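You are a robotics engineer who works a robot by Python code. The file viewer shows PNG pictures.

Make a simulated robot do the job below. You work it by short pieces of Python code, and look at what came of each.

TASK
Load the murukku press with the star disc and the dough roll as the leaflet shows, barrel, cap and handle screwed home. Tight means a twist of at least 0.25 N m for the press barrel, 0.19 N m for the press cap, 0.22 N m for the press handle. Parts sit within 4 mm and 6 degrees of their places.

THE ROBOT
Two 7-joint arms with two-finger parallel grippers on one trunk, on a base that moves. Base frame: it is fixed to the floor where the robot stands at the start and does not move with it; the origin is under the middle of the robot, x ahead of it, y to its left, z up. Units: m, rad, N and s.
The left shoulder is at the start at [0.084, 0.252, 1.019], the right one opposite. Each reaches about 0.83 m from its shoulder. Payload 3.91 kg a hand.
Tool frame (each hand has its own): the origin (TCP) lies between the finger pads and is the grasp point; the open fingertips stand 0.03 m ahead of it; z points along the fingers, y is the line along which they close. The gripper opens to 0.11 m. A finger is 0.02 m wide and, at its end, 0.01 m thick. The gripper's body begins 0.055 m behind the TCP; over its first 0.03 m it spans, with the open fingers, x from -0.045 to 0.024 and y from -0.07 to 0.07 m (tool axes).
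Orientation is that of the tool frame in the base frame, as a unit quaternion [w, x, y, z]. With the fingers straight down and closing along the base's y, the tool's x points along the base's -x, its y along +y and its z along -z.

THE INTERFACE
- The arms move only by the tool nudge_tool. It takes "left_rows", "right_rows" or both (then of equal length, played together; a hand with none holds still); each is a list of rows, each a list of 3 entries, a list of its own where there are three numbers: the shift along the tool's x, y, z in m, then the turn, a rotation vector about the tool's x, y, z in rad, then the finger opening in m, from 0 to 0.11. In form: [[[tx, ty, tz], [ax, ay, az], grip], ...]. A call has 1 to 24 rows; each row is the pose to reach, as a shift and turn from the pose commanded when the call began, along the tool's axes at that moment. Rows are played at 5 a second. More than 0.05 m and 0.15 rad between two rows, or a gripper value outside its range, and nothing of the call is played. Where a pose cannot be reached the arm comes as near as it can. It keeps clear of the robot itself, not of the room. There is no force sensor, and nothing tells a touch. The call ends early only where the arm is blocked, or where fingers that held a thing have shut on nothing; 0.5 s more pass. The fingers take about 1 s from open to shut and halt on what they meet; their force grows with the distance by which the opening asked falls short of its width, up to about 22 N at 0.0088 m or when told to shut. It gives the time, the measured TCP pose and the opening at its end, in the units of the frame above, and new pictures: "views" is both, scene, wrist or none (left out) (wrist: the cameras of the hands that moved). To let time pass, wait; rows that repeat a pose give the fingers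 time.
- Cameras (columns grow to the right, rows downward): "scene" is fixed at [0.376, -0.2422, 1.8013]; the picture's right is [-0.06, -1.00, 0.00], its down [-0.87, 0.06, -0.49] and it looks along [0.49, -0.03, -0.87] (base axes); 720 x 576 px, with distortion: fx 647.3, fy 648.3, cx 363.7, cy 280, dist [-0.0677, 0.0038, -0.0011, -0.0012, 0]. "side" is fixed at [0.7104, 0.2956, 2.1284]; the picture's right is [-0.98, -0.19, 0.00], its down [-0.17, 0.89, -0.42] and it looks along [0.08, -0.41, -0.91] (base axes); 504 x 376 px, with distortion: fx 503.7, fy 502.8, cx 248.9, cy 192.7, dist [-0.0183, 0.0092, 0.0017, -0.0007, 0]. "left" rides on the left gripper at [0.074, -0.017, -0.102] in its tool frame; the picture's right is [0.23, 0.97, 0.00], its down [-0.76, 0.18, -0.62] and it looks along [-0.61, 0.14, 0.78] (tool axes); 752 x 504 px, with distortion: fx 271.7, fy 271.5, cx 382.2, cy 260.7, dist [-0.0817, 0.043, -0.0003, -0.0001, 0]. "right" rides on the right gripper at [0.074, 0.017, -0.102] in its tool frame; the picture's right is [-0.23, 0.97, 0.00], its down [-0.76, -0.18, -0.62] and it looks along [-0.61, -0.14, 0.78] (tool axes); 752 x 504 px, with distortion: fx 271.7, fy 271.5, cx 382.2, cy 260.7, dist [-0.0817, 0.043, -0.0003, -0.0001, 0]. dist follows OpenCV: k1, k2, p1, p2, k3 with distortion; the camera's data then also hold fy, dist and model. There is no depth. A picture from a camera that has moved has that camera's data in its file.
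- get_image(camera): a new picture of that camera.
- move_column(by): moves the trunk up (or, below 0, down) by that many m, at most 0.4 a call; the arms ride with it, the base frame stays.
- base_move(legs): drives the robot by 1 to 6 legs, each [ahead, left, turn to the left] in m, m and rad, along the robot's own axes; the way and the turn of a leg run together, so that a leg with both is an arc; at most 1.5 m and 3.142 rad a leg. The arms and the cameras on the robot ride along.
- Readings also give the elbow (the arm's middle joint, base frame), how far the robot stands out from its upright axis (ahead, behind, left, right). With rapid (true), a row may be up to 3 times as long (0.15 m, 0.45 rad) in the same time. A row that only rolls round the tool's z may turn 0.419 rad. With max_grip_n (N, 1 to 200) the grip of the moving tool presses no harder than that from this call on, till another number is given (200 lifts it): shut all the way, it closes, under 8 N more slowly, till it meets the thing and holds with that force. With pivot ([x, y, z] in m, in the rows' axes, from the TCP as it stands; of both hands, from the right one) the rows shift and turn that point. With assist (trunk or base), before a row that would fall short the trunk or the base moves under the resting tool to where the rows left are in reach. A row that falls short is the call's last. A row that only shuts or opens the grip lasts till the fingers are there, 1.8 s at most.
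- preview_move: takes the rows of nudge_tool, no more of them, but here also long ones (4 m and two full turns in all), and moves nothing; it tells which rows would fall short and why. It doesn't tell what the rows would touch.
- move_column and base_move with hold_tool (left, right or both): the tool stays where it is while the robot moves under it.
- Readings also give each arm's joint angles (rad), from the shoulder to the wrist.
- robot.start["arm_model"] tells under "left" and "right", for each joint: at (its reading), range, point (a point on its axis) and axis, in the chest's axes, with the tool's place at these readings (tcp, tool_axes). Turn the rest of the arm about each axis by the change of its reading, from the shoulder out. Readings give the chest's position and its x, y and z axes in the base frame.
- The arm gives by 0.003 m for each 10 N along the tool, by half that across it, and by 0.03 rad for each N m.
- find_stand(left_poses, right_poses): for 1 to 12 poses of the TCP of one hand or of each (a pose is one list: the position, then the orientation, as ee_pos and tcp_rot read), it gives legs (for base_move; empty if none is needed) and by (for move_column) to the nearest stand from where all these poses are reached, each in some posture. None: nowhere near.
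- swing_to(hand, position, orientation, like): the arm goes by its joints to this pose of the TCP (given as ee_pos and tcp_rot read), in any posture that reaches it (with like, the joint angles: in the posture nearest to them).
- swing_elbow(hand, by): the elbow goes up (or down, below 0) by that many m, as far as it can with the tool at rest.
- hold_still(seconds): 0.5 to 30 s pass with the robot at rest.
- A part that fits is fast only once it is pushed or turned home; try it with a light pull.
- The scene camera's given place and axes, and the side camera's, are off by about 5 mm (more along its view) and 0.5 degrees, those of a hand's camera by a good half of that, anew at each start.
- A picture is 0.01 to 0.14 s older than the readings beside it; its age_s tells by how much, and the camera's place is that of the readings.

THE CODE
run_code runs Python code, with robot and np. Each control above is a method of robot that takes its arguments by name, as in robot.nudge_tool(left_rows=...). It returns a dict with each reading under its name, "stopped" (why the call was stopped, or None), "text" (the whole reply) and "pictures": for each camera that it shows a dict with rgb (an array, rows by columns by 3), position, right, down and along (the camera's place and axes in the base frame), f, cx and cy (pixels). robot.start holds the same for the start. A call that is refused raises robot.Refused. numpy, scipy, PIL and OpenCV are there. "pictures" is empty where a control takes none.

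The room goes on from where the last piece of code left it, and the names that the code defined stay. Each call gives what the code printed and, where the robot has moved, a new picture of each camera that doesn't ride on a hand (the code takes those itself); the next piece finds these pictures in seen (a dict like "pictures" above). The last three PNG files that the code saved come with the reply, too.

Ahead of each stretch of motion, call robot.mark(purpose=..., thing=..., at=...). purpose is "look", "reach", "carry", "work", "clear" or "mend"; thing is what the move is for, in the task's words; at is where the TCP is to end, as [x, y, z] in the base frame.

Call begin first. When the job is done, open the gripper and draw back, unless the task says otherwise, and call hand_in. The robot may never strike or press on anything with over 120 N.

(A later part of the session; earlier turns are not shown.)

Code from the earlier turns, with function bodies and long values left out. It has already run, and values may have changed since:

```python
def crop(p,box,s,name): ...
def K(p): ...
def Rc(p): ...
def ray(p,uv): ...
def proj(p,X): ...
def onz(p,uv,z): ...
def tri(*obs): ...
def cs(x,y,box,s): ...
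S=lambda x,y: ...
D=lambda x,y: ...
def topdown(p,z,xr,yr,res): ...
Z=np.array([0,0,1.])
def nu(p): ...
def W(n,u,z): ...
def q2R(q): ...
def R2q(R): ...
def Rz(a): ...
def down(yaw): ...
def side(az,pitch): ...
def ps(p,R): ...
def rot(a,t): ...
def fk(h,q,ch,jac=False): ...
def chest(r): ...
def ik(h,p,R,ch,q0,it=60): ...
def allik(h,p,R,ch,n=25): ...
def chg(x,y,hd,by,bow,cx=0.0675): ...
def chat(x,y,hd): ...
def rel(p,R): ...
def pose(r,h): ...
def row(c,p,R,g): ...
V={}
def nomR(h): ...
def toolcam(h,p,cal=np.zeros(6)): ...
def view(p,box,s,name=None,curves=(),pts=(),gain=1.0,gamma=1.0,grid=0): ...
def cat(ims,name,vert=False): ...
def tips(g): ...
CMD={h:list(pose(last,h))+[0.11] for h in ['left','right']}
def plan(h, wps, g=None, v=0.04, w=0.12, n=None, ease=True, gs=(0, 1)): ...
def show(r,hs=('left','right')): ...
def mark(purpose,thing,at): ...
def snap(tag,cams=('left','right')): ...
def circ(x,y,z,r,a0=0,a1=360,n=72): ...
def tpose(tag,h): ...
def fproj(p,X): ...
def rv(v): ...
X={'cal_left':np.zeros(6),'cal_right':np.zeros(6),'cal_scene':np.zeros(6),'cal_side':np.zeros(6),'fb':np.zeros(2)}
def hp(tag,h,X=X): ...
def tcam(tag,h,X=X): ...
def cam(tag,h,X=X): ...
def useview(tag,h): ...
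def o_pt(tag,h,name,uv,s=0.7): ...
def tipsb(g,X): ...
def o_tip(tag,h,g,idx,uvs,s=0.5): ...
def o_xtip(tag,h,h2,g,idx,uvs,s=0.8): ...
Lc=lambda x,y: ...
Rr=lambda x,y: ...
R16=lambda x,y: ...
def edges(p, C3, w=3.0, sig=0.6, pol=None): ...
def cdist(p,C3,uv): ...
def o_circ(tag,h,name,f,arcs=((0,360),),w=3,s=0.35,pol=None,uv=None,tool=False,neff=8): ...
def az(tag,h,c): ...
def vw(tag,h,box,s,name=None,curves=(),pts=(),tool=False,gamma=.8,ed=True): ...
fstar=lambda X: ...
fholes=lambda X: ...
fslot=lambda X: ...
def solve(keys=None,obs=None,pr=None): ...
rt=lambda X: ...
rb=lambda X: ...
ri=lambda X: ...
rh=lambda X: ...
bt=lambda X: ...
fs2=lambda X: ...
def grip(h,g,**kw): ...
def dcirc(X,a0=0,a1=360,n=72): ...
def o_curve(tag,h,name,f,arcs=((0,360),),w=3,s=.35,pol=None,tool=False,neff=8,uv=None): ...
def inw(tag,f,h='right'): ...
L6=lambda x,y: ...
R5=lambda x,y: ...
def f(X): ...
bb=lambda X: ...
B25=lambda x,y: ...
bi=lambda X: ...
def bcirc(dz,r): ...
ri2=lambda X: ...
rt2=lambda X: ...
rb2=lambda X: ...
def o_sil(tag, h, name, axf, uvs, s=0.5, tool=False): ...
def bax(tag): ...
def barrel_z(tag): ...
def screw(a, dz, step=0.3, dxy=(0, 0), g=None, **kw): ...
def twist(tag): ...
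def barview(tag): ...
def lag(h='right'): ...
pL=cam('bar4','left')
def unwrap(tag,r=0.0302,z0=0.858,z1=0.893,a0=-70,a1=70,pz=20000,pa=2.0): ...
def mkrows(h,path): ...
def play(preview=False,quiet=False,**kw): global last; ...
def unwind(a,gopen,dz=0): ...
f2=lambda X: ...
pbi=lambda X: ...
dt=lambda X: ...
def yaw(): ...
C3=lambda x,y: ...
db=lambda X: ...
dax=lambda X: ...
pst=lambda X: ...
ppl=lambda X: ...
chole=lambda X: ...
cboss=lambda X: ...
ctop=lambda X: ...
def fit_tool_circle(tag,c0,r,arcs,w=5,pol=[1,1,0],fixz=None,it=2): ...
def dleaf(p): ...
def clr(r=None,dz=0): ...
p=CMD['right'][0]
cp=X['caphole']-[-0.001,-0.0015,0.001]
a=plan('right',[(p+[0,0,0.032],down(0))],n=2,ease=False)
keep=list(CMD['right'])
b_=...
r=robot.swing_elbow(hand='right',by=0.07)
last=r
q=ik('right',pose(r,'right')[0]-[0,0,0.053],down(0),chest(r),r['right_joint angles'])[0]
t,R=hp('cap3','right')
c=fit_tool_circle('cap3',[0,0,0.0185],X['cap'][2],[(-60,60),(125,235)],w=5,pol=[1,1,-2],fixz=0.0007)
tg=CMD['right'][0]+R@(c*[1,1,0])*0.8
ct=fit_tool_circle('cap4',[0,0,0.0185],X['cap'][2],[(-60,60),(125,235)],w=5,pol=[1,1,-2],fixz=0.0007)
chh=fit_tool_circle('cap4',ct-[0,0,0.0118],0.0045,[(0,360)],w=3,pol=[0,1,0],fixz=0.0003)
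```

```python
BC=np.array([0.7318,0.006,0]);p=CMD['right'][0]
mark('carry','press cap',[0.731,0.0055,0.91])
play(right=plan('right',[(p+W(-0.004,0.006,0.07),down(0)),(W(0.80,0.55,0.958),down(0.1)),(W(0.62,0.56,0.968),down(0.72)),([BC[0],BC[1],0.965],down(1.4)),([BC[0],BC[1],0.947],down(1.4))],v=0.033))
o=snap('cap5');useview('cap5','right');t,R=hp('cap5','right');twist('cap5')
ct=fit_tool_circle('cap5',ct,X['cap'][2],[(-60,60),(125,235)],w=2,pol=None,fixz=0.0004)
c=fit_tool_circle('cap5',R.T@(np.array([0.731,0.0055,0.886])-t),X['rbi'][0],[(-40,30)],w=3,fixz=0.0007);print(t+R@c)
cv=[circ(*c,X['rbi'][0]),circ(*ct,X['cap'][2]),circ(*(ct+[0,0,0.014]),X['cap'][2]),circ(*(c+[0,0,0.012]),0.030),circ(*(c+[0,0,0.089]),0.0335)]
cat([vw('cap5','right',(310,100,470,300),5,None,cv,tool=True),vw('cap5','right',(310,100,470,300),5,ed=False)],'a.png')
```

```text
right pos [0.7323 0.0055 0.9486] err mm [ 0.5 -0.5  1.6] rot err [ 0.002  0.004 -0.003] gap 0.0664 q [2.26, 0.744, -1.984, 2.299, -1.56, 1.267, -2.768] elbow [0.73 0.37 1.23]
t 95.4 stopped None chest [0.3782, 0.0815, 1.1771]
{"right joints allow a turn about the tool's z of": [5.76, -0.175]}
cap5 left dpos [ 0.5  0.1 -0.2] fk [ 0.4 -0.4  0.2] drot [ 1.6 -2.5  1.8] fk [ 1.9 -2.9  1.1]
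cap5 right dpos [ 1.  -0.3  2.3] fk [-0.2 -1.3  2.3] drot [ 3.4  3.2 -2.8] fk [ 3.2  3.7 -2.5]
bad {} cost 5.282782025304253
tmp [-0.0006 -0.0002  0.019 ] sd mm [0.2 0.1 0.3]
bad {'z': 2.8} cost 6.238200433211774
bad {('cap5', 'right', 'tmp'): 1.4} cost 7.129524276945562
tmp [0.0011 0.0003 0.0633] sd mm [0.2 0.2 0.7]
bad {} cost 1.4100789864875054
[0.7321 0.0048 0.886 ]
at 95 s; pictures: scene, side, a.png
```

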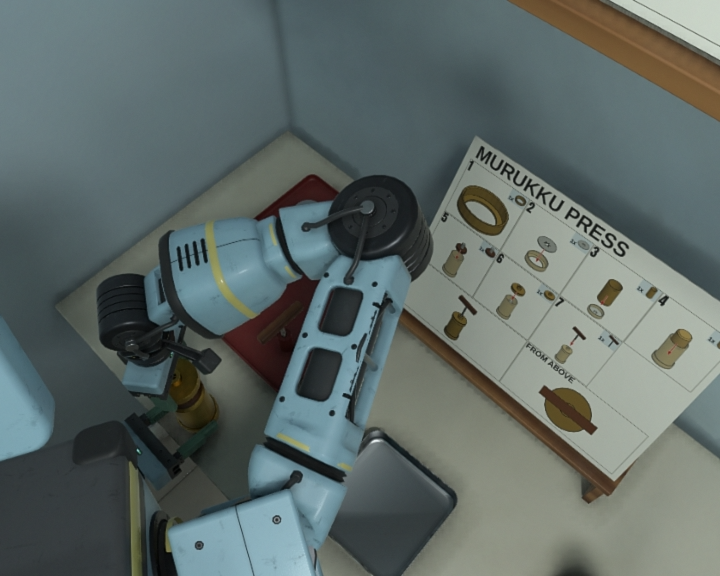

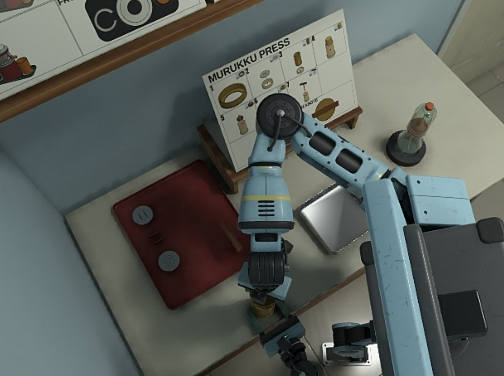

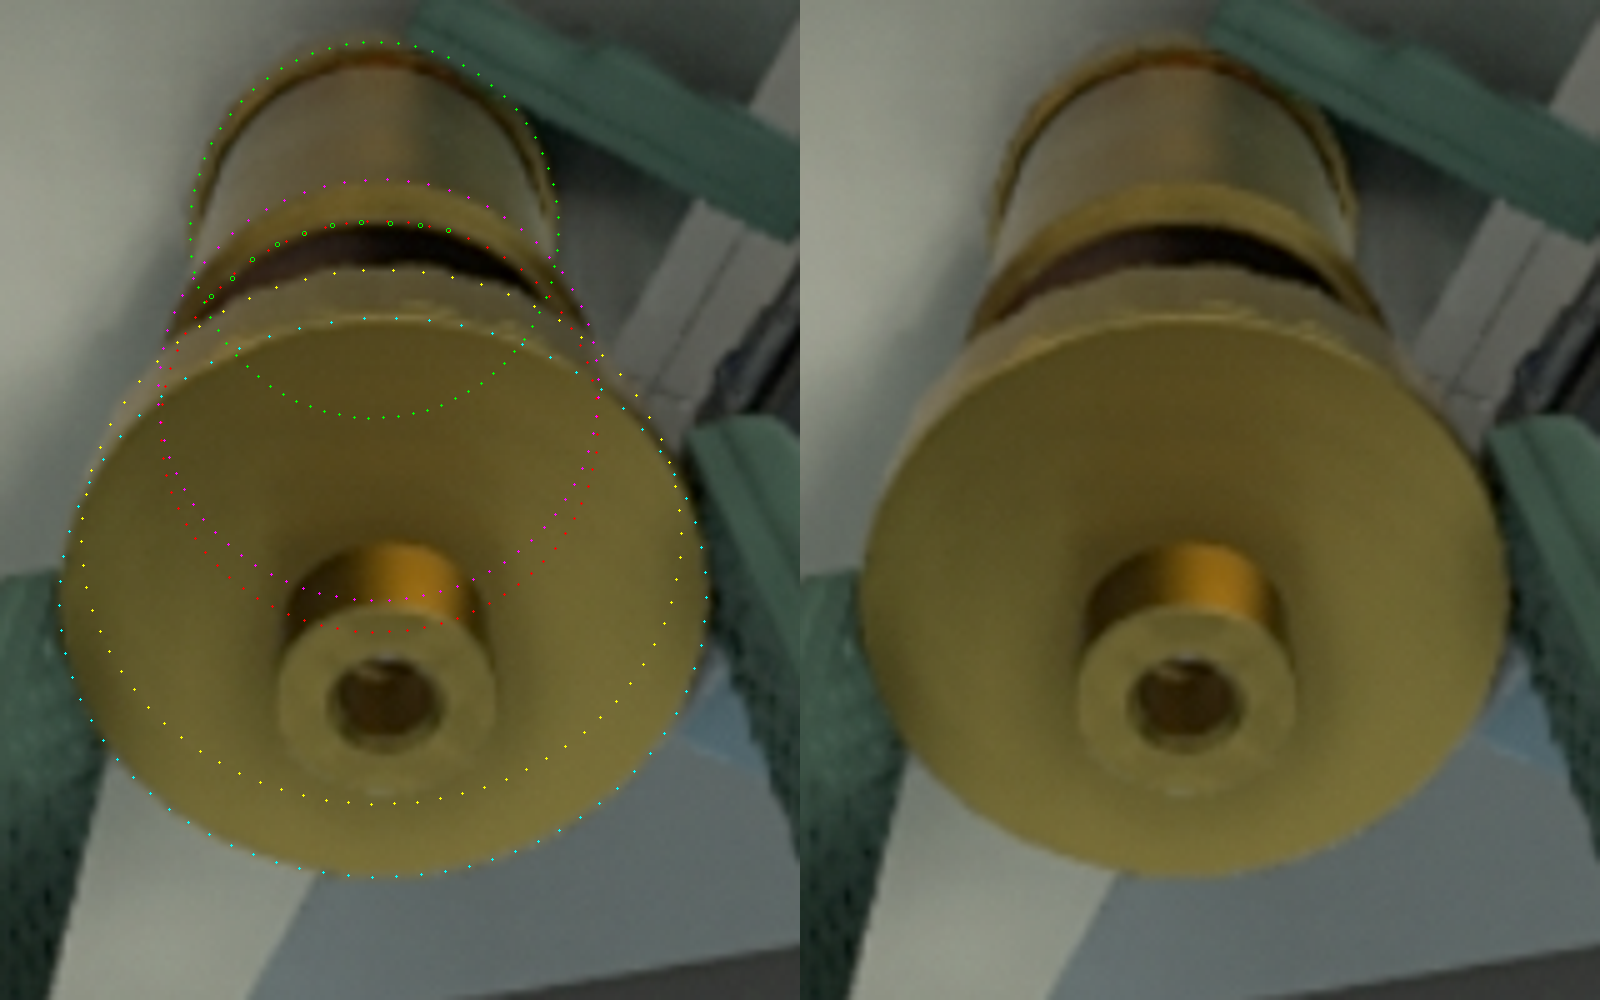

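```python
ct=np.array([0.0,0.0,0.0183])
e=R@(c-[0,0,0.0342]);tg=CMD['right'][0]+e
play(right=plan('right',[(tg,down(1.4))],n=4))
def capview(tag,name='a.png'):
    o=snap(tag);useview(tag,'right');twist(tag);t,R=hp(tag,'right');print('tcp',t)
    rr=fit_tool_circle(tag,R.T@(np.array([0.7315,0.0055,0.7966])-t),0.0303,[(-70,60)],w=2.5,pol=[1,1,1],fixz=0.0005,it=1)
    cat([vw(tag,'right',(310,100,470,300),4,None,[circ(0,0,rr[2],0.0337),circ(0,0,rr[2]-0.0775,0.030),circ(-.0006,-.0002,.019,.0335)],tool=True,ed=False),view(dict(pL,rgb=o['left']['rgb']),(300,0,620,140),3,None,[circ(0.7304,0.0065,0.885,0.030),circ(0.7304,0.0065,t[2]-0.0335,0.0338)],gamma=.7)],name)
capview('cap6')
```

```text
right pos [0.7319 0.0036 0.918 ] err mm [ 0.7 -1.5  0.1] rot err [ 0.002  0.004 -0.003] gap 0.0664 q [2.213, 0.728, -2.042, 2.286, -1.646, 1.216, -2.745] elbow [0.73 0.37 1.22]
t 96.5 stopped None chest [0.3783, 0.0815, 1.1766]
{"right joints allow a turn about the tool's z of": [5.76, -0.175]}
cap6 left dpos [ 0.5  0.1 -0.2] fk [ 1.2 -0.5  1. ] drot [ 1.7 -2.5  1.8] fk [ 1.  -4.3  1.3]
cap6 right dpos [ 1.  -0.8  0.1] fk [ 0.7 -1.5  0.5] drot [ 2.1  4.2 -2.8] fk [ 4.   2.8 -5.7]
tcp [0.7322 0.0042 0.918 ]
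tmp [-0.0011 -0.0005  0.1215] sd mm [0.2 0.2 0.5]
bad {} cost 3.757703629052477
at 97 s; pictures: scene, side, a.png
```

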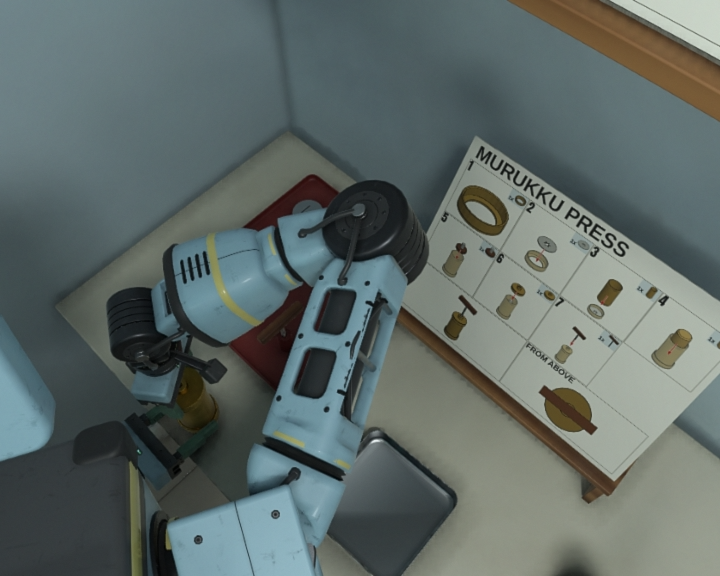

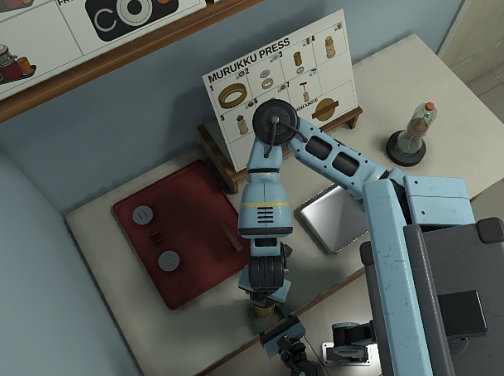

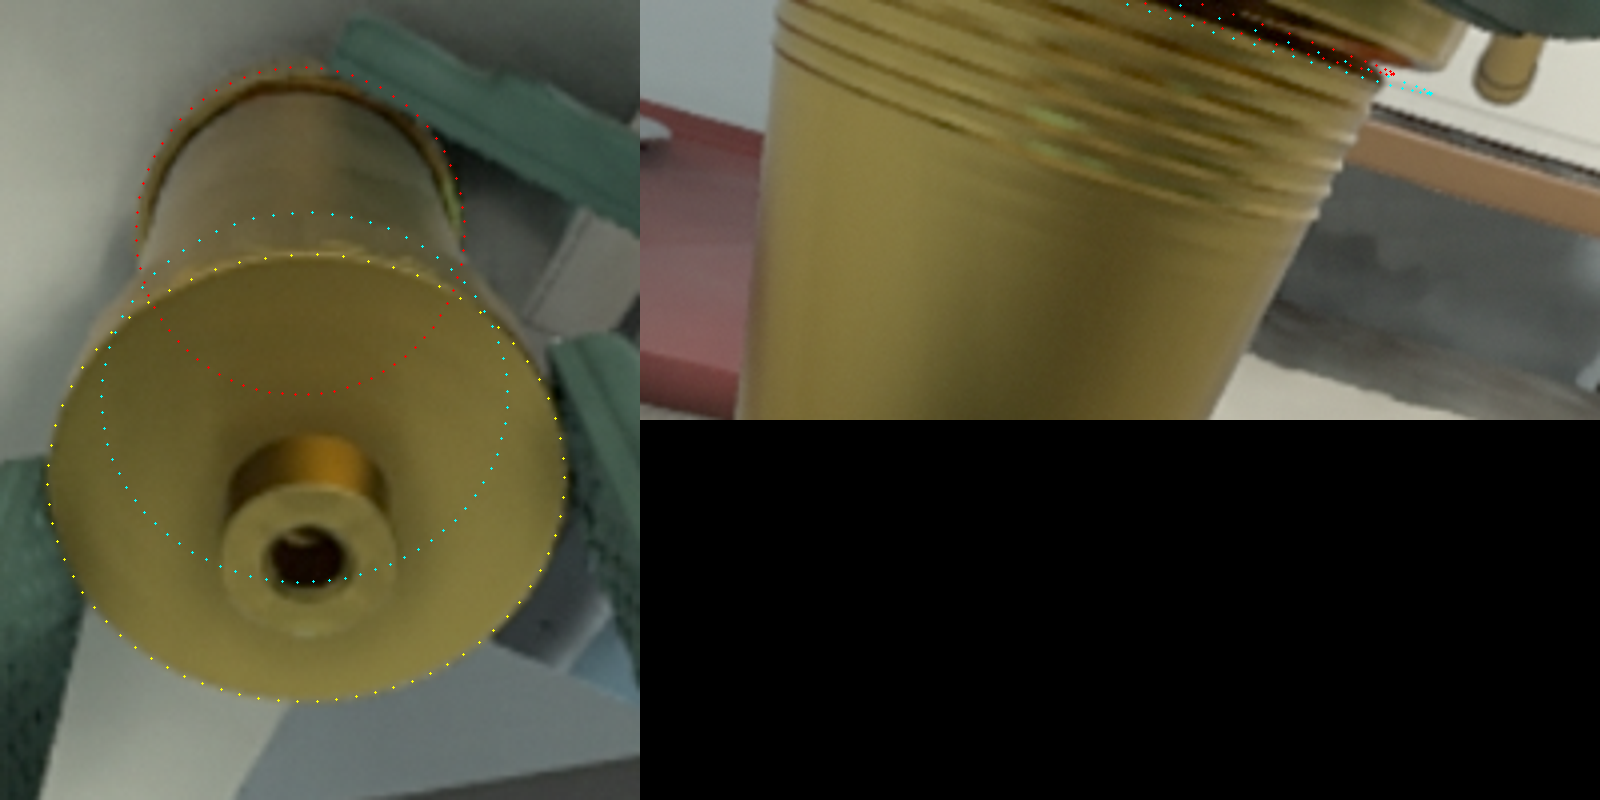

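```python
def sil(uv,c=(0.7304,0.0065)):
    o,d=ray(pL,uv);n=np.cross(d,Z);n/=np.linalg.norm(n);s=(np.array(c)-o[:2])@d[:2]/(d[:2]@d[:2]);return round(float(abs((np.r_[c,0]-o)@n)),4),round(float(o[2]+s*d[2]),4),n.round(2)
view(dict(pL,rgb=V['cap6']['left']['rgb']),(480,0,600,80),10,'a.png',gamma=.7)
for uv in [(1383,84),(1372,108),(1333,186),(1448,60),(1462,25),(777,40),(779,15),(760,170),(1250,330)]: print(uv,sil(cs(uv[0]-640,uv[1],(300,0),3)))
```

```text
(1383, 84) (0.0295, 0.8843, array([-0.95, -0.32,  0.  ]))
(1372, 108) (0.0297, 0.8826, array([-0.95, -0.32,  0.  ]))
(1333, 186) (0.0298, 0.8767, array([-0.95, -0.32,  0.  ]))
(1448, 60) (0.0336, 0.8866, array([-0.96, -0.28,  0.  ]))
(1462, 25) (0.0332, 0.8886, array([-0.96, -0.29,  0.  ]))
(777, 40) (0.0292, 0.8743, array([-0.65, -0.76,  0.  ]))
(779, 15) (0.0292, 0.8761, array([-0.65, -0.76,  0.  ]))
(760, 170) (0.0297, 0.8635, array([-0.65, -0.76,  0.  ]))
(1250, 330) (0.0288, 0.8627, array([-0.94, -0.33,  0.  ]))
at 97 s; pictures: a.png
```

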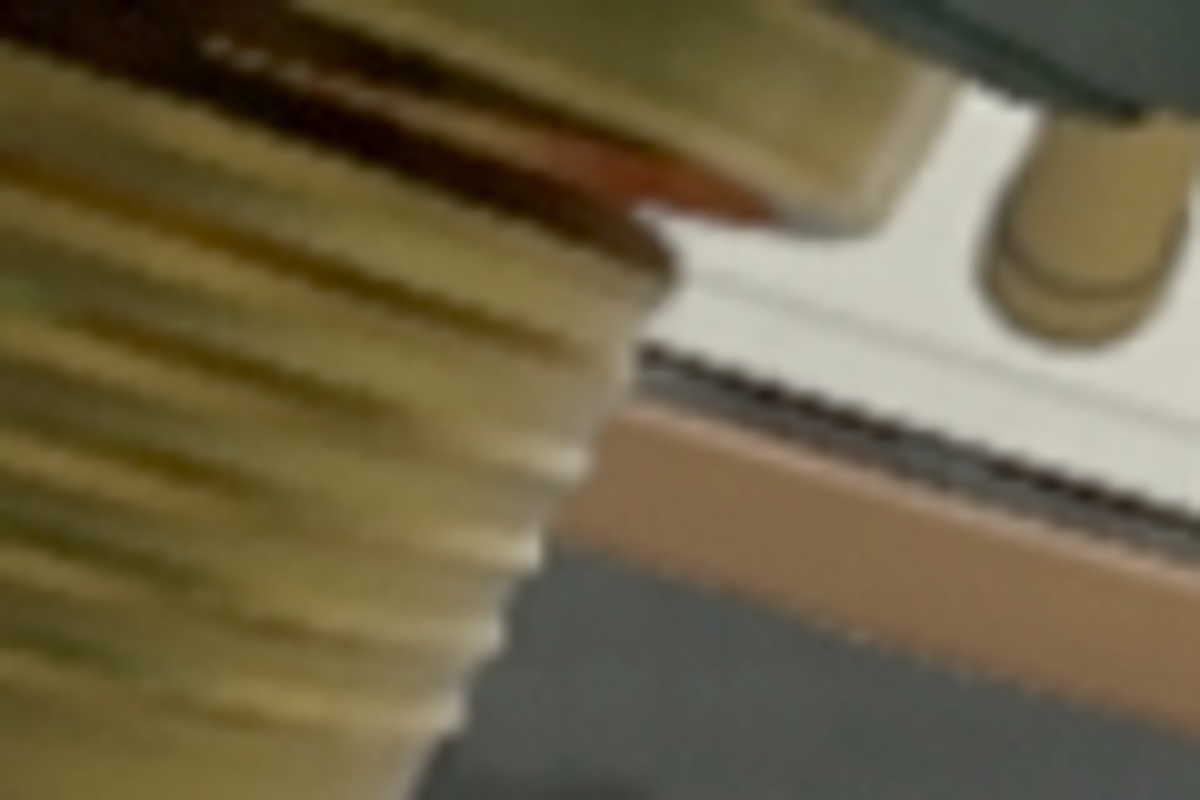

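```python
tg=CMD['right'][0]+[0,0.0004,0]
play(right=plan('right',[(tg-[0,0,0.001],down(1.4)),(tg-[0,0,0.008],down(1.4))],n=3))
capview('cap7')
def uwc(t): return unwrap(t,r=0.0337,z0=0.865,z1=0.893)
cat([uwc(t) for t in ['cap6','cap7']],'b.png')
```

```text
right pos [0.7303 0.0054 0.911 ] err mm [-0.9 -0.1  1.1] rot err [ 0.004  0.001 -0.003] gap 0.0664 q [2.197, 0.724, -2.049, 2.286, -1.669, 1.21, -2.735] elbow [0.72 0.38 1.21]
t 97.6 stopped None chest [0.3784, 0.0815, 1.1766]
{"right joints allow a turn about the tool's z of": [5.76, -0.175]}
cap7 left dpos [ 0.4  0.1 -0.2] fk [ 1.3 -0.5  1. ] drot [ 1.3 -3.2  1.8] fk [ 1.  -4.3  1.3]
cap7 right dpos [ 0.3 -0.6  1.3] fk [-0.6 -1.9  1.8] drot [ 4.4  1.5 -4.1] fk [ 3.6  1.5 -5. ]
tcp [0.7315 0.0049 0.9112]
tmp [-0.0006 -0.0008  0.1146] sd mm [0.2 0.2 0.5]
bad {} cost 4.546030247961656
at 98 s; pictures: scene, side, a.png, b.png
```

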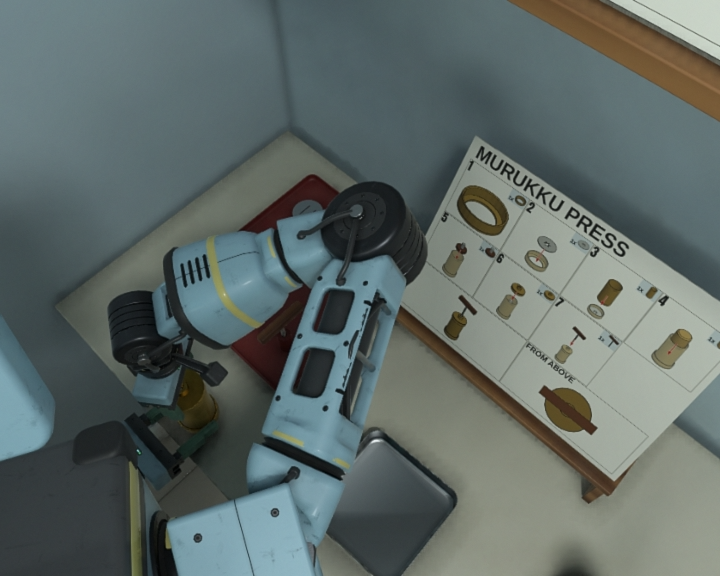

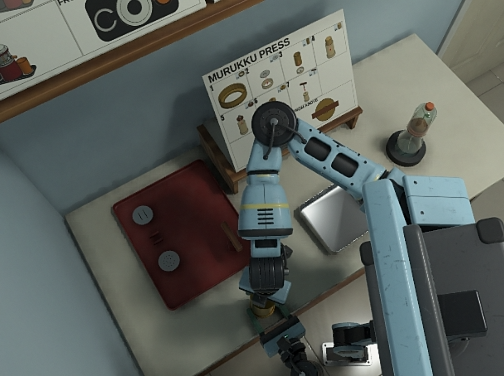

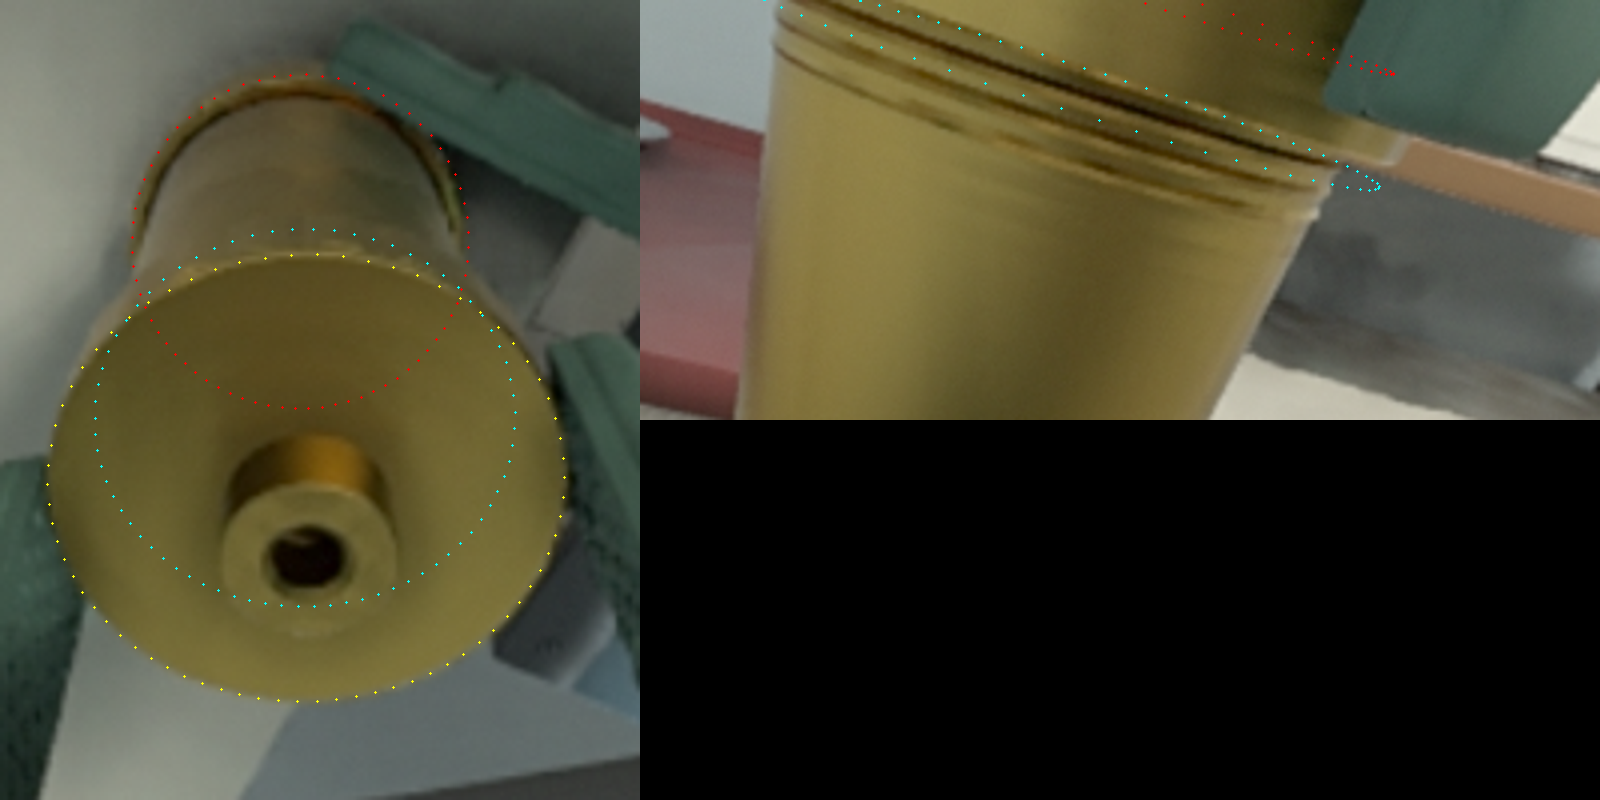

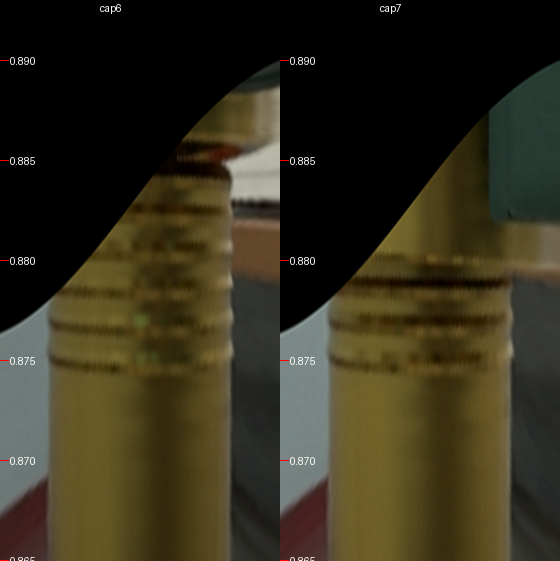

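```python
mark('work','press cap',CMD['right'][0]-[0,0,0.003])
p,R,g=CMD['right']
play(right=[(p-[0,0,0.0012],R,g)]+[(p-[0,0,0.0012+0.0001*i],Rz(-0.3*i)@R,g) for i in range(1,9)])
capview('cap8');cat([uwc(t) for t in ['cap7','cap8']],'b.png')
```

```text
right pos [0.7305 0.004  0.9096] err mm [-0.7 -1.5  1.7] rot err [ 0.004 -0.    -0.006] gap 0.0663 q [2.094, 0.749, -1.962, 2.278, -1.71, 1.274, -0.344] elbow [0.73 0.37 1.19]
t 99.9 stopped None chest [0.3768, 0.0822, 1.1804]
{"right joints allow a turn about the tool's z of": [3.316, -2.618]}
cap8 left dpos [ 0.  -0.3 -0.3] fk [ 0.6 -0.   1.2] drot [ 6.3 -2.3 -2.2] fk [ 5.9 -2.7 -2.7]
cap8 right dpos [ 0.5 -0.8  1.6] fk [-0.9 -0.5  1.8] drot [ 4.6 -1.  -5. ] fk [ 5.3  0.6 -4.5]
tcp [0.7317 0.0047 0.9095]
tmp [ 0.0007 -0.001   0.113 ] sd mm [0.2 0.2 0.5]
bad {} cost 7.501805297655404
at 100 s; pictures: scene, side, a.png, b.png
```

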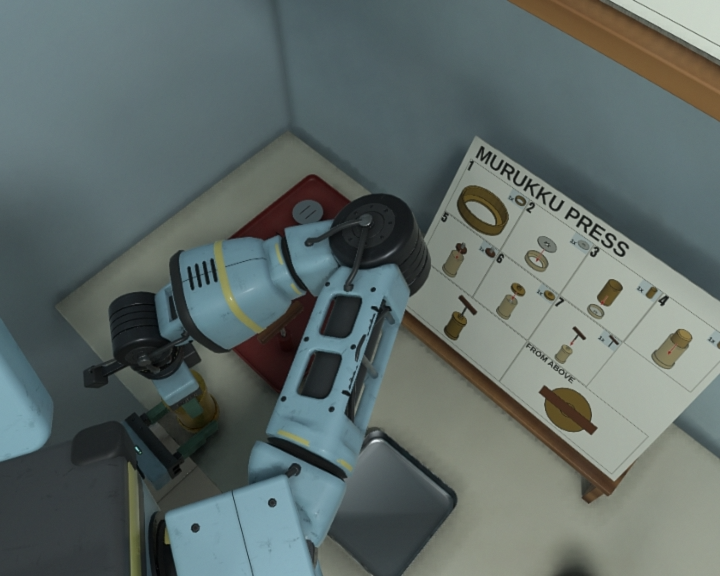

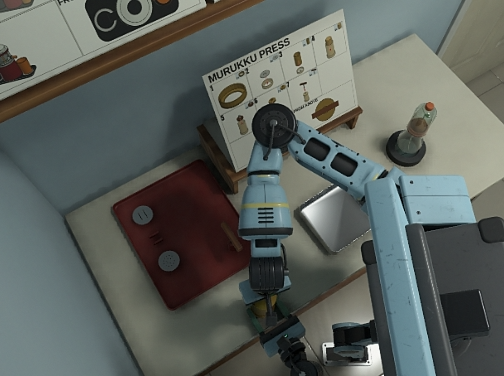

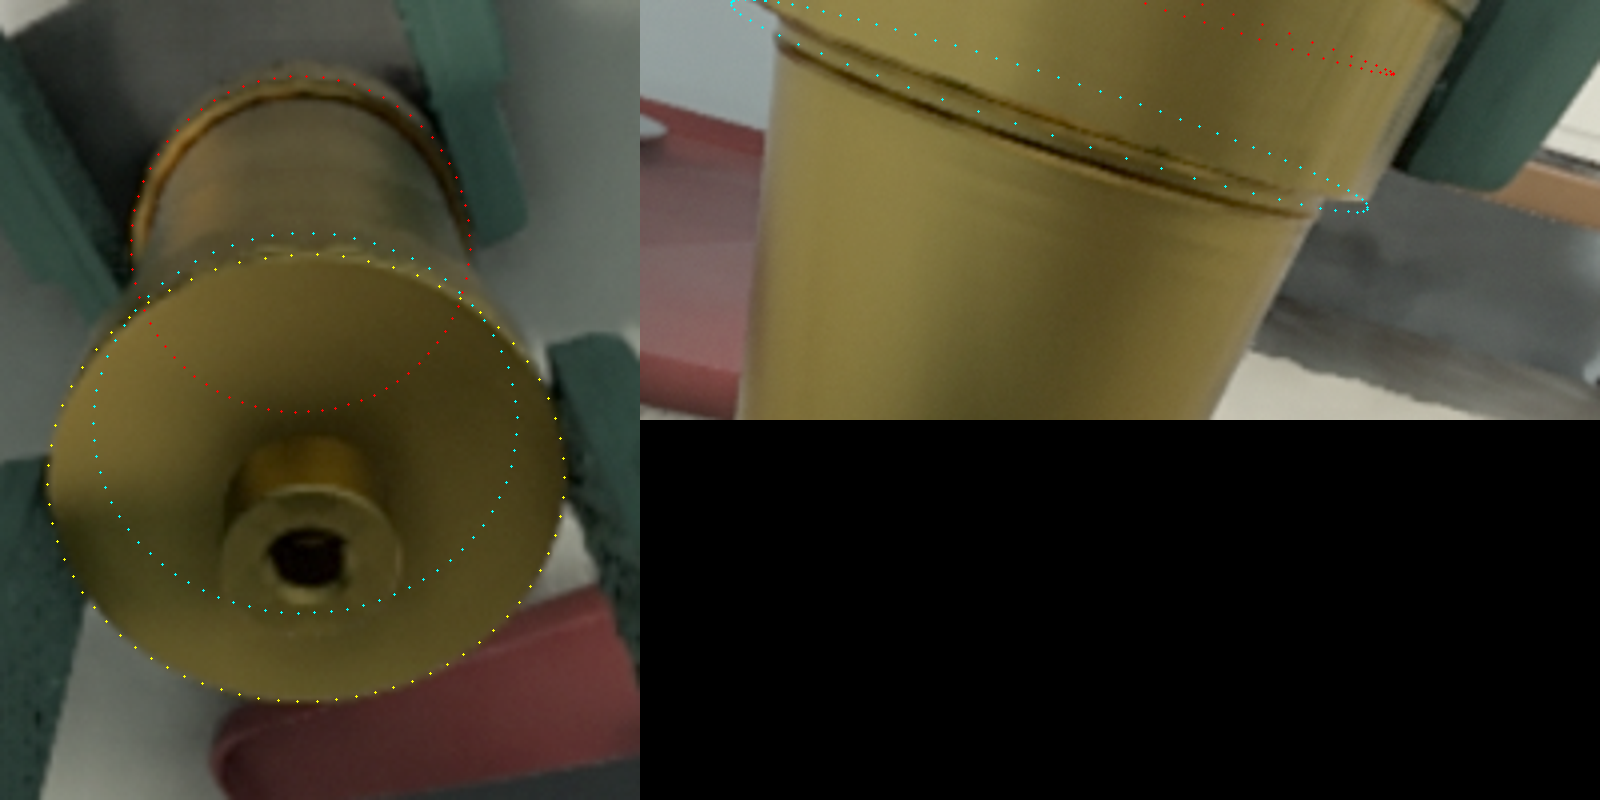

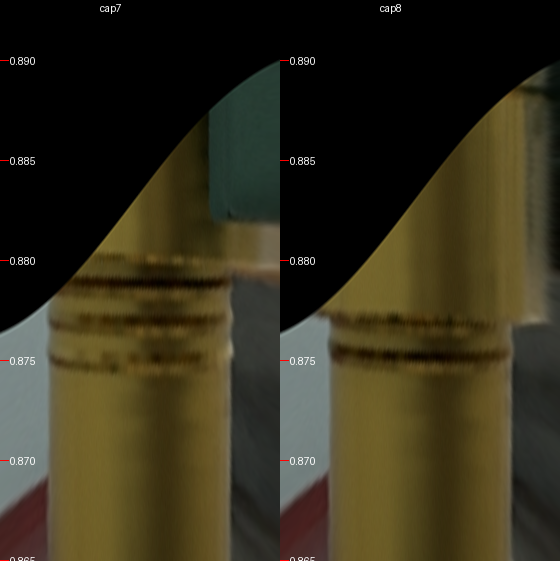

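```python
p,R,g=CMD['right']
play(right=[(p-[0,0,min(i,2)*0.0005+0.0001*i],Rz(-0.32*i)@R,g) for i in range(1,11)])
capview('cap9');cat([uwc(t) for t in ['cap7','cap8','cap9']],'b.png')
```

```text
right pos [0.7307 0.004  0.9083] err mm [-0.5 -1.5  2.4] rot err [ 0.001 -0.003 -0.   ] gap 0.0663 q [1.972, 0.778, -1.815, 2.281, -1.744, 1.386, 2.838] elbow [0.74 0.36 1.16]
t 102.4 stopped None chest [0.3784, 0.0814, 1.1767]
{"right joints allow a turn about the tool's z of": [0.175, -5.76]}
cap9 left dpos [-0.1 -0.1  0. ] fk [ 0.7 -0.2 -1. ] drot [ 2.8 -2.   1.6] fk [ 0.7 -1.   1.2]
cap9 right dpos [ 0.6 -1.1  2.6] fk [ 0.2 -1.6  1.6] drot [ 2.9 -3.  -0.4] fk [ 0.7 -2.5  1.1]
tcp [0.7318 0.0044 0.9085]
tmp [-0.0006 -0.0001  0.1119] sd mm [0.1 0.2 0.5]
bad {} cost 0.6154263552098111
at 102 s; pictures: scene, side, a.png, b.png
```

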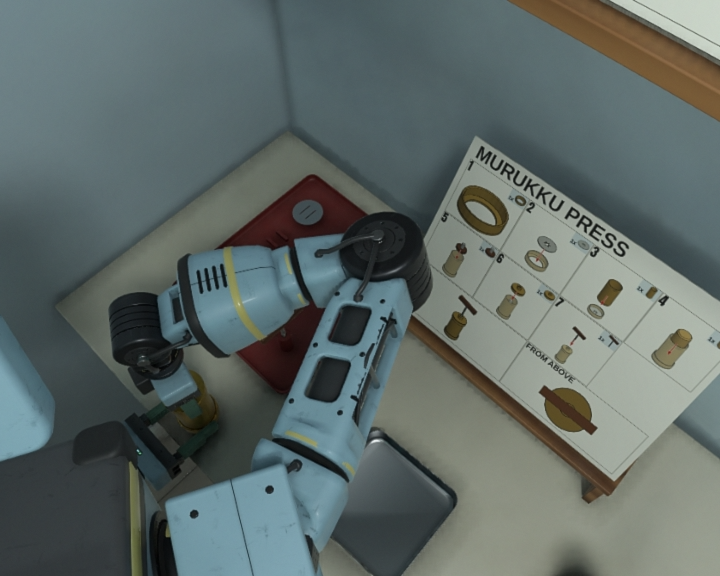

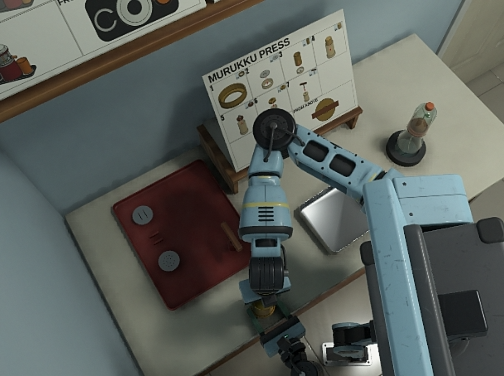

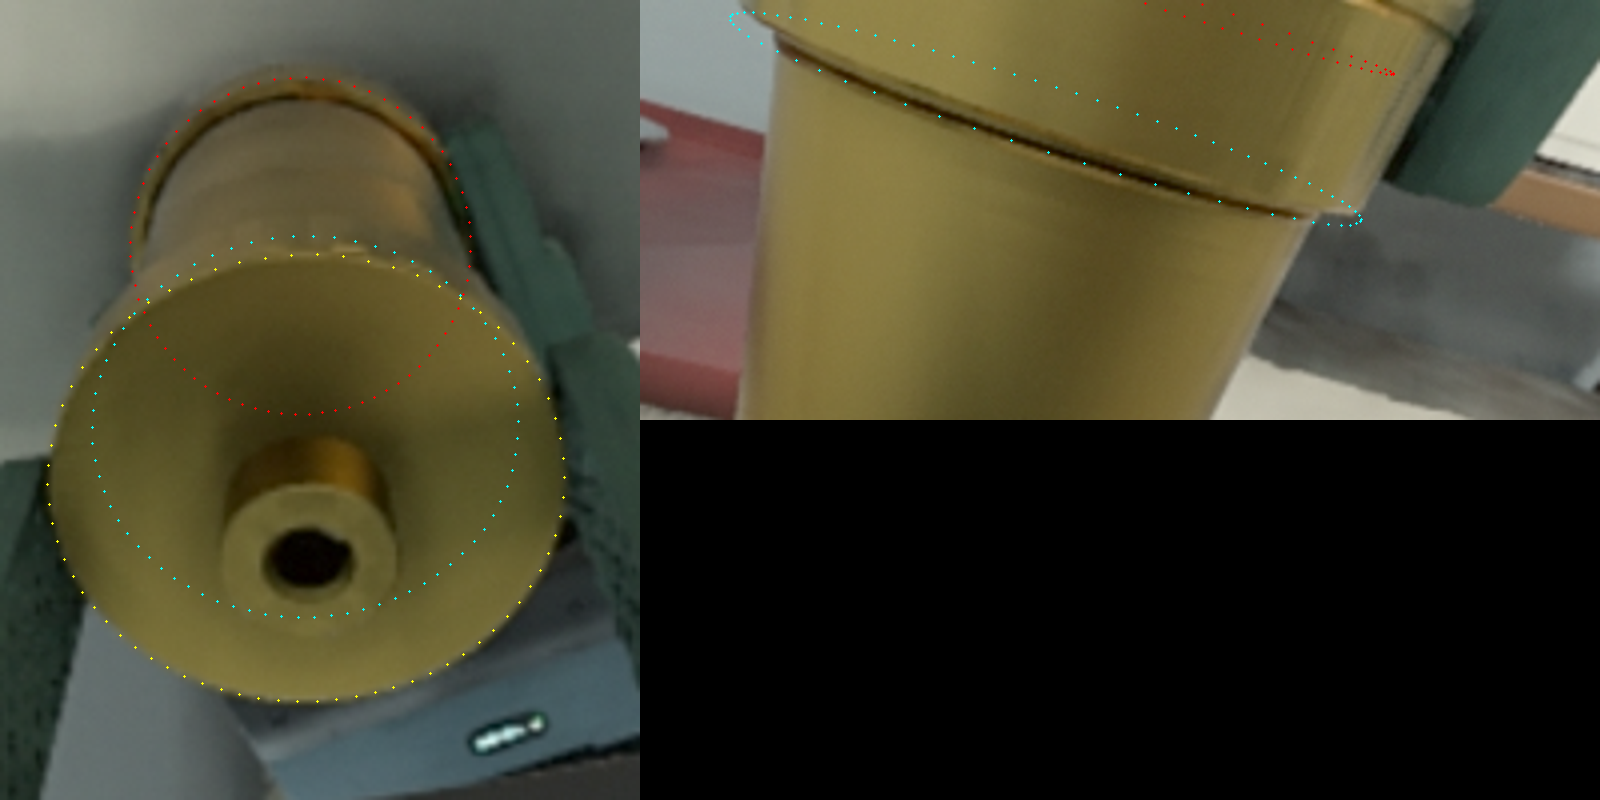

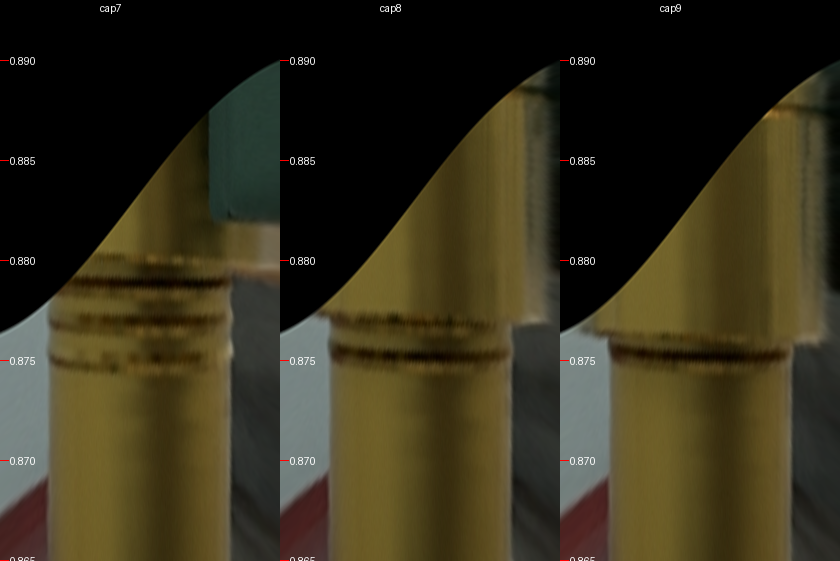

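```python
def regrip(a,gopen,gshut,dz=0):
    grip('right',gopen,quiet=True)
    p,R,_=CMD['right'];n=int(np.ceil(a/0.405))
    play(right=[(p+[0,0,dz*i/n],Rz(a*i/n)@R,gopen) for i in range(1,n+1)]+[(p+[0,0,dz],Rz(a)@R,gshut)])
regrip(5.6,0.079,0.05,dz=0.0008);snap('cap10');twist('cap10');tags=['cap9','cap10']
for i,a in enumerate([3.2,2.4]):
    screw(a,a*0.00032,step=0.35,quiet=True);tag='cap11_%d'%i;snap(tag);twist(tag);tags.append(tag)
    if lag('left')<-0.006: break
cat([uwc(t) for t in tags],'a.png');print(last['right_joint angles'],last['right_finger_gap'])
```

```text
right pos [0.7308 0.0039 0.9085] err mm [-0.4 -1.6  1.8] rot err [0.003 0.003 0.002] gap 0.0667 q [2.196, 0.723, -2.051, 2.283, -1.674, 1.206, -2.742] elbow [0.73 0.38 1.21]
t 106.8 stopped None chest [0.3778, 0.0821, 1.1742]
{"right joints allow a turn about the tool's z of": [5.76, -0.175]}
cap10 left dpos [0.1 0.  0.1] fk [-0.1  0.1 -0.7] drot [ 0.4 -0.7  1.1] fk [-1.  -0.3  1.3]
cap10 right dpos [ 0.  -0.7  2.3] fk [-0.5 -0.8  0.9] drot [4.7 2.3 2.7] fk [5.7 0.8 1.6]
cap11_0 left dpos [-0.2 -0.1  0.3] fk [ 2.2  1.  -0.8] drot [ 0.9 -0.5 -2.1] fk [ 2.4 -3.1  0.9]
cap11_0 right dpos [ 0.8 -0.3  2.2] fk [0.7 0.9 0.9] drot [ 1.9 -2.2  1.8] fk [ 2.2 -3.4  1.9]
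cap11_1 left dpos [-0.2  0.2  0.1] fk [-1.2 -0.6 -0.8] drot [-0.1 -4.2 -0.8] fk [-0.6 -4.6 -0.7]
cap11_1 right dpos [ 0.8 -0.7  1.6] fk [-0.9 -1.   0.9] drot [-1.  -3.4 -1.1] fk [-2.4 -4.8 -0.8]
[1.983, 0.773, -1.827, 2.281, -1.744, 1.381, 2.845] 0.0666
at 111 s; pictures: scene, side, a.png
```

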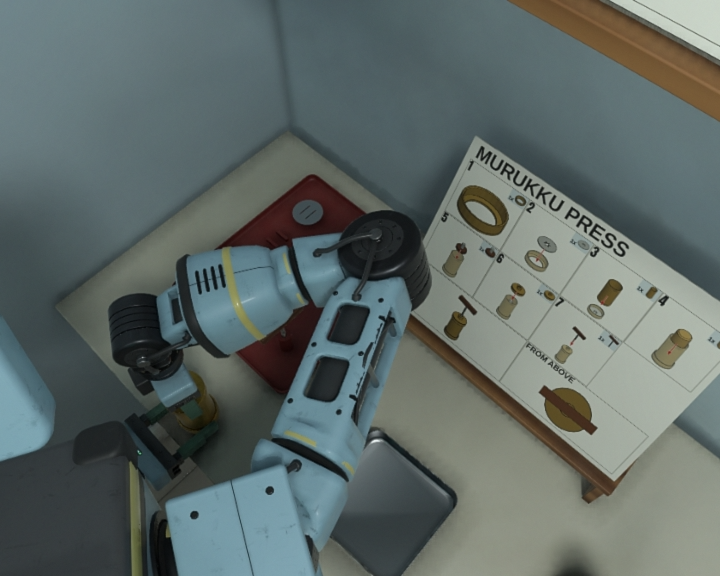

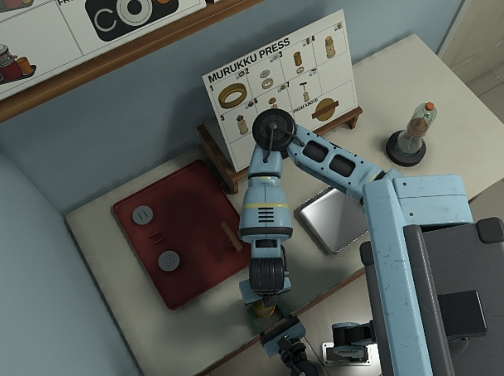

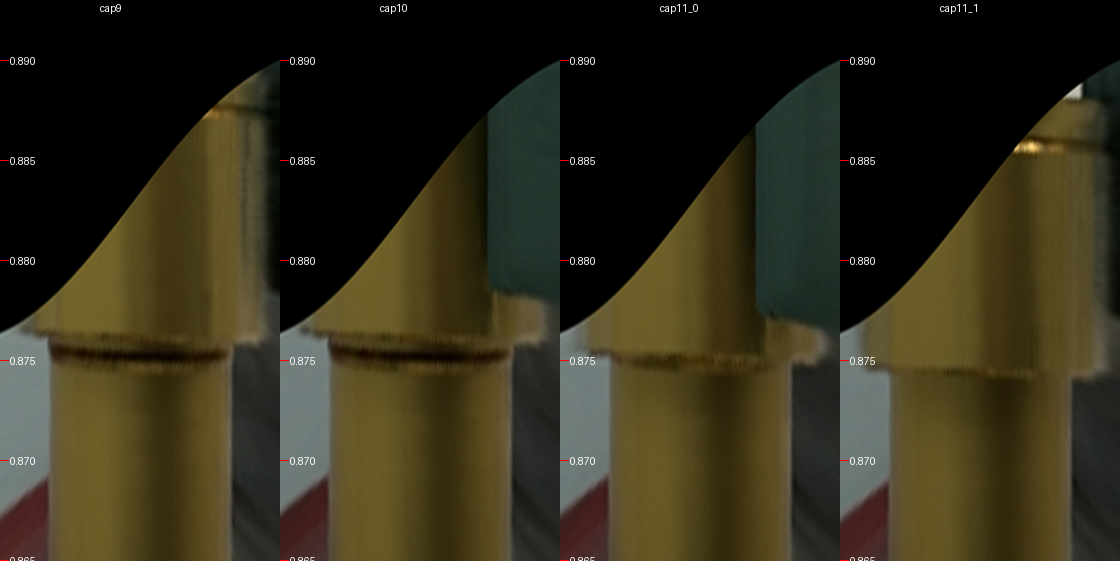

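```python
regrip(5.6,0.079,0.05);snap('cap12');twist('cap12');tags=['cap12']
for i,a in enumerate([2.0,0.7,0.7,0.7,0.7]):
    screw(a,a*0.00028,step=0.34 if i==0 else 0.24,quiet=True,max_grip_n=17);tag='cap13_%d'%i;snap(tag);twist(tag);tags.append(tag)
    if lag('left')<-0.009: break
cat([uwc(t) for t in tags],'a.png');print(last['right_joint angles'],last['right_finger_gap'])
```

```text
right pos [0.7302 0.0047 0.9053] err mm [-1.  -0.8  0.4] rot err [ 0.003  0.003 -0.001] gap 0.0667 q [2.18, 0.719, -2.053, 2.276, -1.682, 1.204, -2.738] elbow [0.73 0.38 1.21]
t 115.6 stopped None chest [0.3773, 0.0819, 1.1758]
{"right joints allow a turn about the tool's z of": [5.76, -0.175]}
cap12 left dpos [ 0.1 -0.5 -0.3] fk [-0.4 -0.1 -1.1] drot [ 1.2 -0.4  0.4] fk [-0.7  0.7  0.7]
cap12 right dpos [ 0.2 -0.2  1.1] fk [-1.1 -0.7 -0.3] drot [ 3.4  2.6 -1.4] fk [ 3.2  4.7 -2.5]
cap13_0 left dpos [-0.6 -0.3 -0.4] fk [-0.6 -0.3 -0.8] drot [  0.7  -0.2 -15.7] fk [  0.8  -0.7 -17.1]
cap13_0 right dpos [-0.1 -0.4  1.4] fk [-1.5 -0.5  0.2] drot [ 1.6 -0.6 11.3] fk [ 0.3 -0.7 11.8]
[2.115, 0.738, -1.981, 2.278, -1.707, 1.264, -0.752] 0.0666
at 117 s; pictures: scene, side, a.png
```

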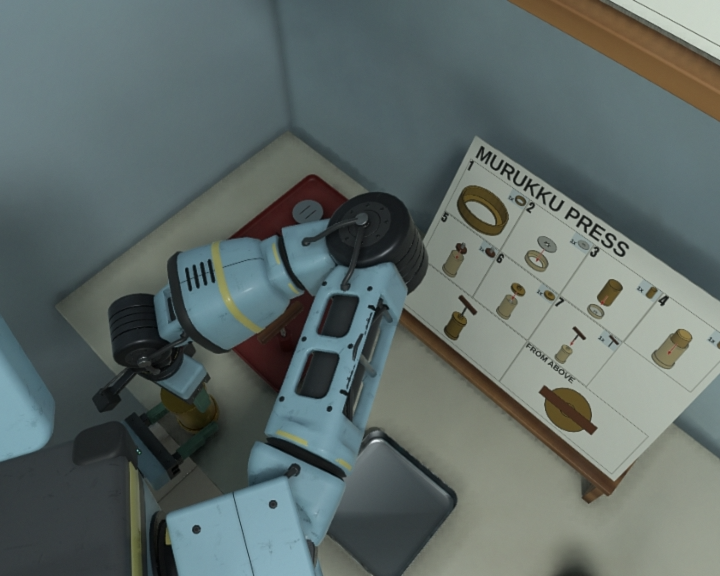

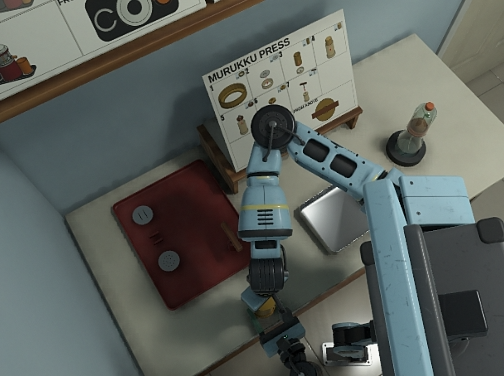

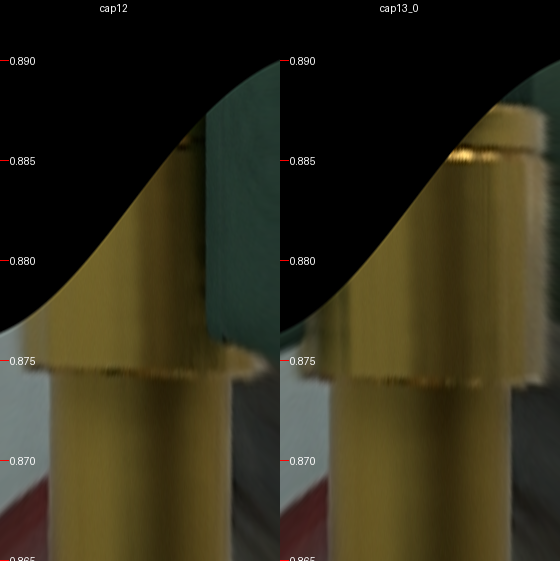

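```python
mark('clear','press cap',CMD['right'][0]+[0,0,0.04])
grip('right',0.082,quiet=True)
o=snap('cap14');useview('cap14','right');twist('cap14');t,R=hp('cap14','right')
c=fit_tool_circle('cap14',[-0.0003,0,0.018],0.0333,[(-75,75),(110,250)],w=4,fixz=0.0007);print('cap top',t+R@c,'cmd',CMD['right'][0])
hm=(X['hbar1']+X['hbar2'])/2;print(hm,nu(hm));y0=yaw();p=CMD['right'][0]
mark('reach','press handle',[hm[0],hm[1],0.895])
play(right=plan('right',[(p+[0.002,-0.002,0.045],down(y0+0.1)),(W(0.58,0.535,0.962),down(0.25)),([hm[0],hm[1],0.95],down(0.72)),([hm[0],hm[1],0.932],down(0.74))],g=0.11,v=0.03))
o=snap('h1');useview('h1','right');useview('h1','left')
vw('h1','right',(240,80,540,300),4.5,'a.png',pts=[X['hbar1'],X['hbar2']])
cat([vw('bar1','left',(380,0,470,140),7,ed=False),vw('star1','left',(370,20,430,135),8.5,ed=False)],'b.png')
```

```text
cap14 left dpos [-0.1 -0.1  0. ] fk [ 0.1  0.  -0.5] drot [ 0.4 -1.   2.1] fk [ 0.1 -1.7  1.5]
cap14 right dpos [ 0.2 -0.   1.8] fk [-1.4 -0.4  0.2] drot [-0.3 -1.2  2.4] fk [ 0.2 -0.6  3.8]
bad {} cost 6.31575703805446
tmp [-0.0003  0.0004  0.0185] sd mm [0.2 0.1 0.3]
bad {} cost 5.305490477880191
cap top [0.7319 0.0056 0.8877] cmd [0.7312 0.0055 0.9043]
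[ 0.8424 -0.1392  0.8795] [0.6708 0.5282 0.8795]
right pos [ 0.8422 -0.1396  0.9342] err mm [-0.2 -0.4  2.2] rot err [ 0.001 -0.002  0.001] gap 0.1102 q [2.213, 1.15, -1.993, 2.049, -1.585, 1.34, -2.744] elbow [0.76 0.24 1.2 ]
t 121.3 stopped None chest [0.3783, 0.0817, 1.1773]
{"right joints allow a turn about the tool's z of": [5.76, -0.175]}
at 121 s; pictures: scene, side, a.png, b.png
```

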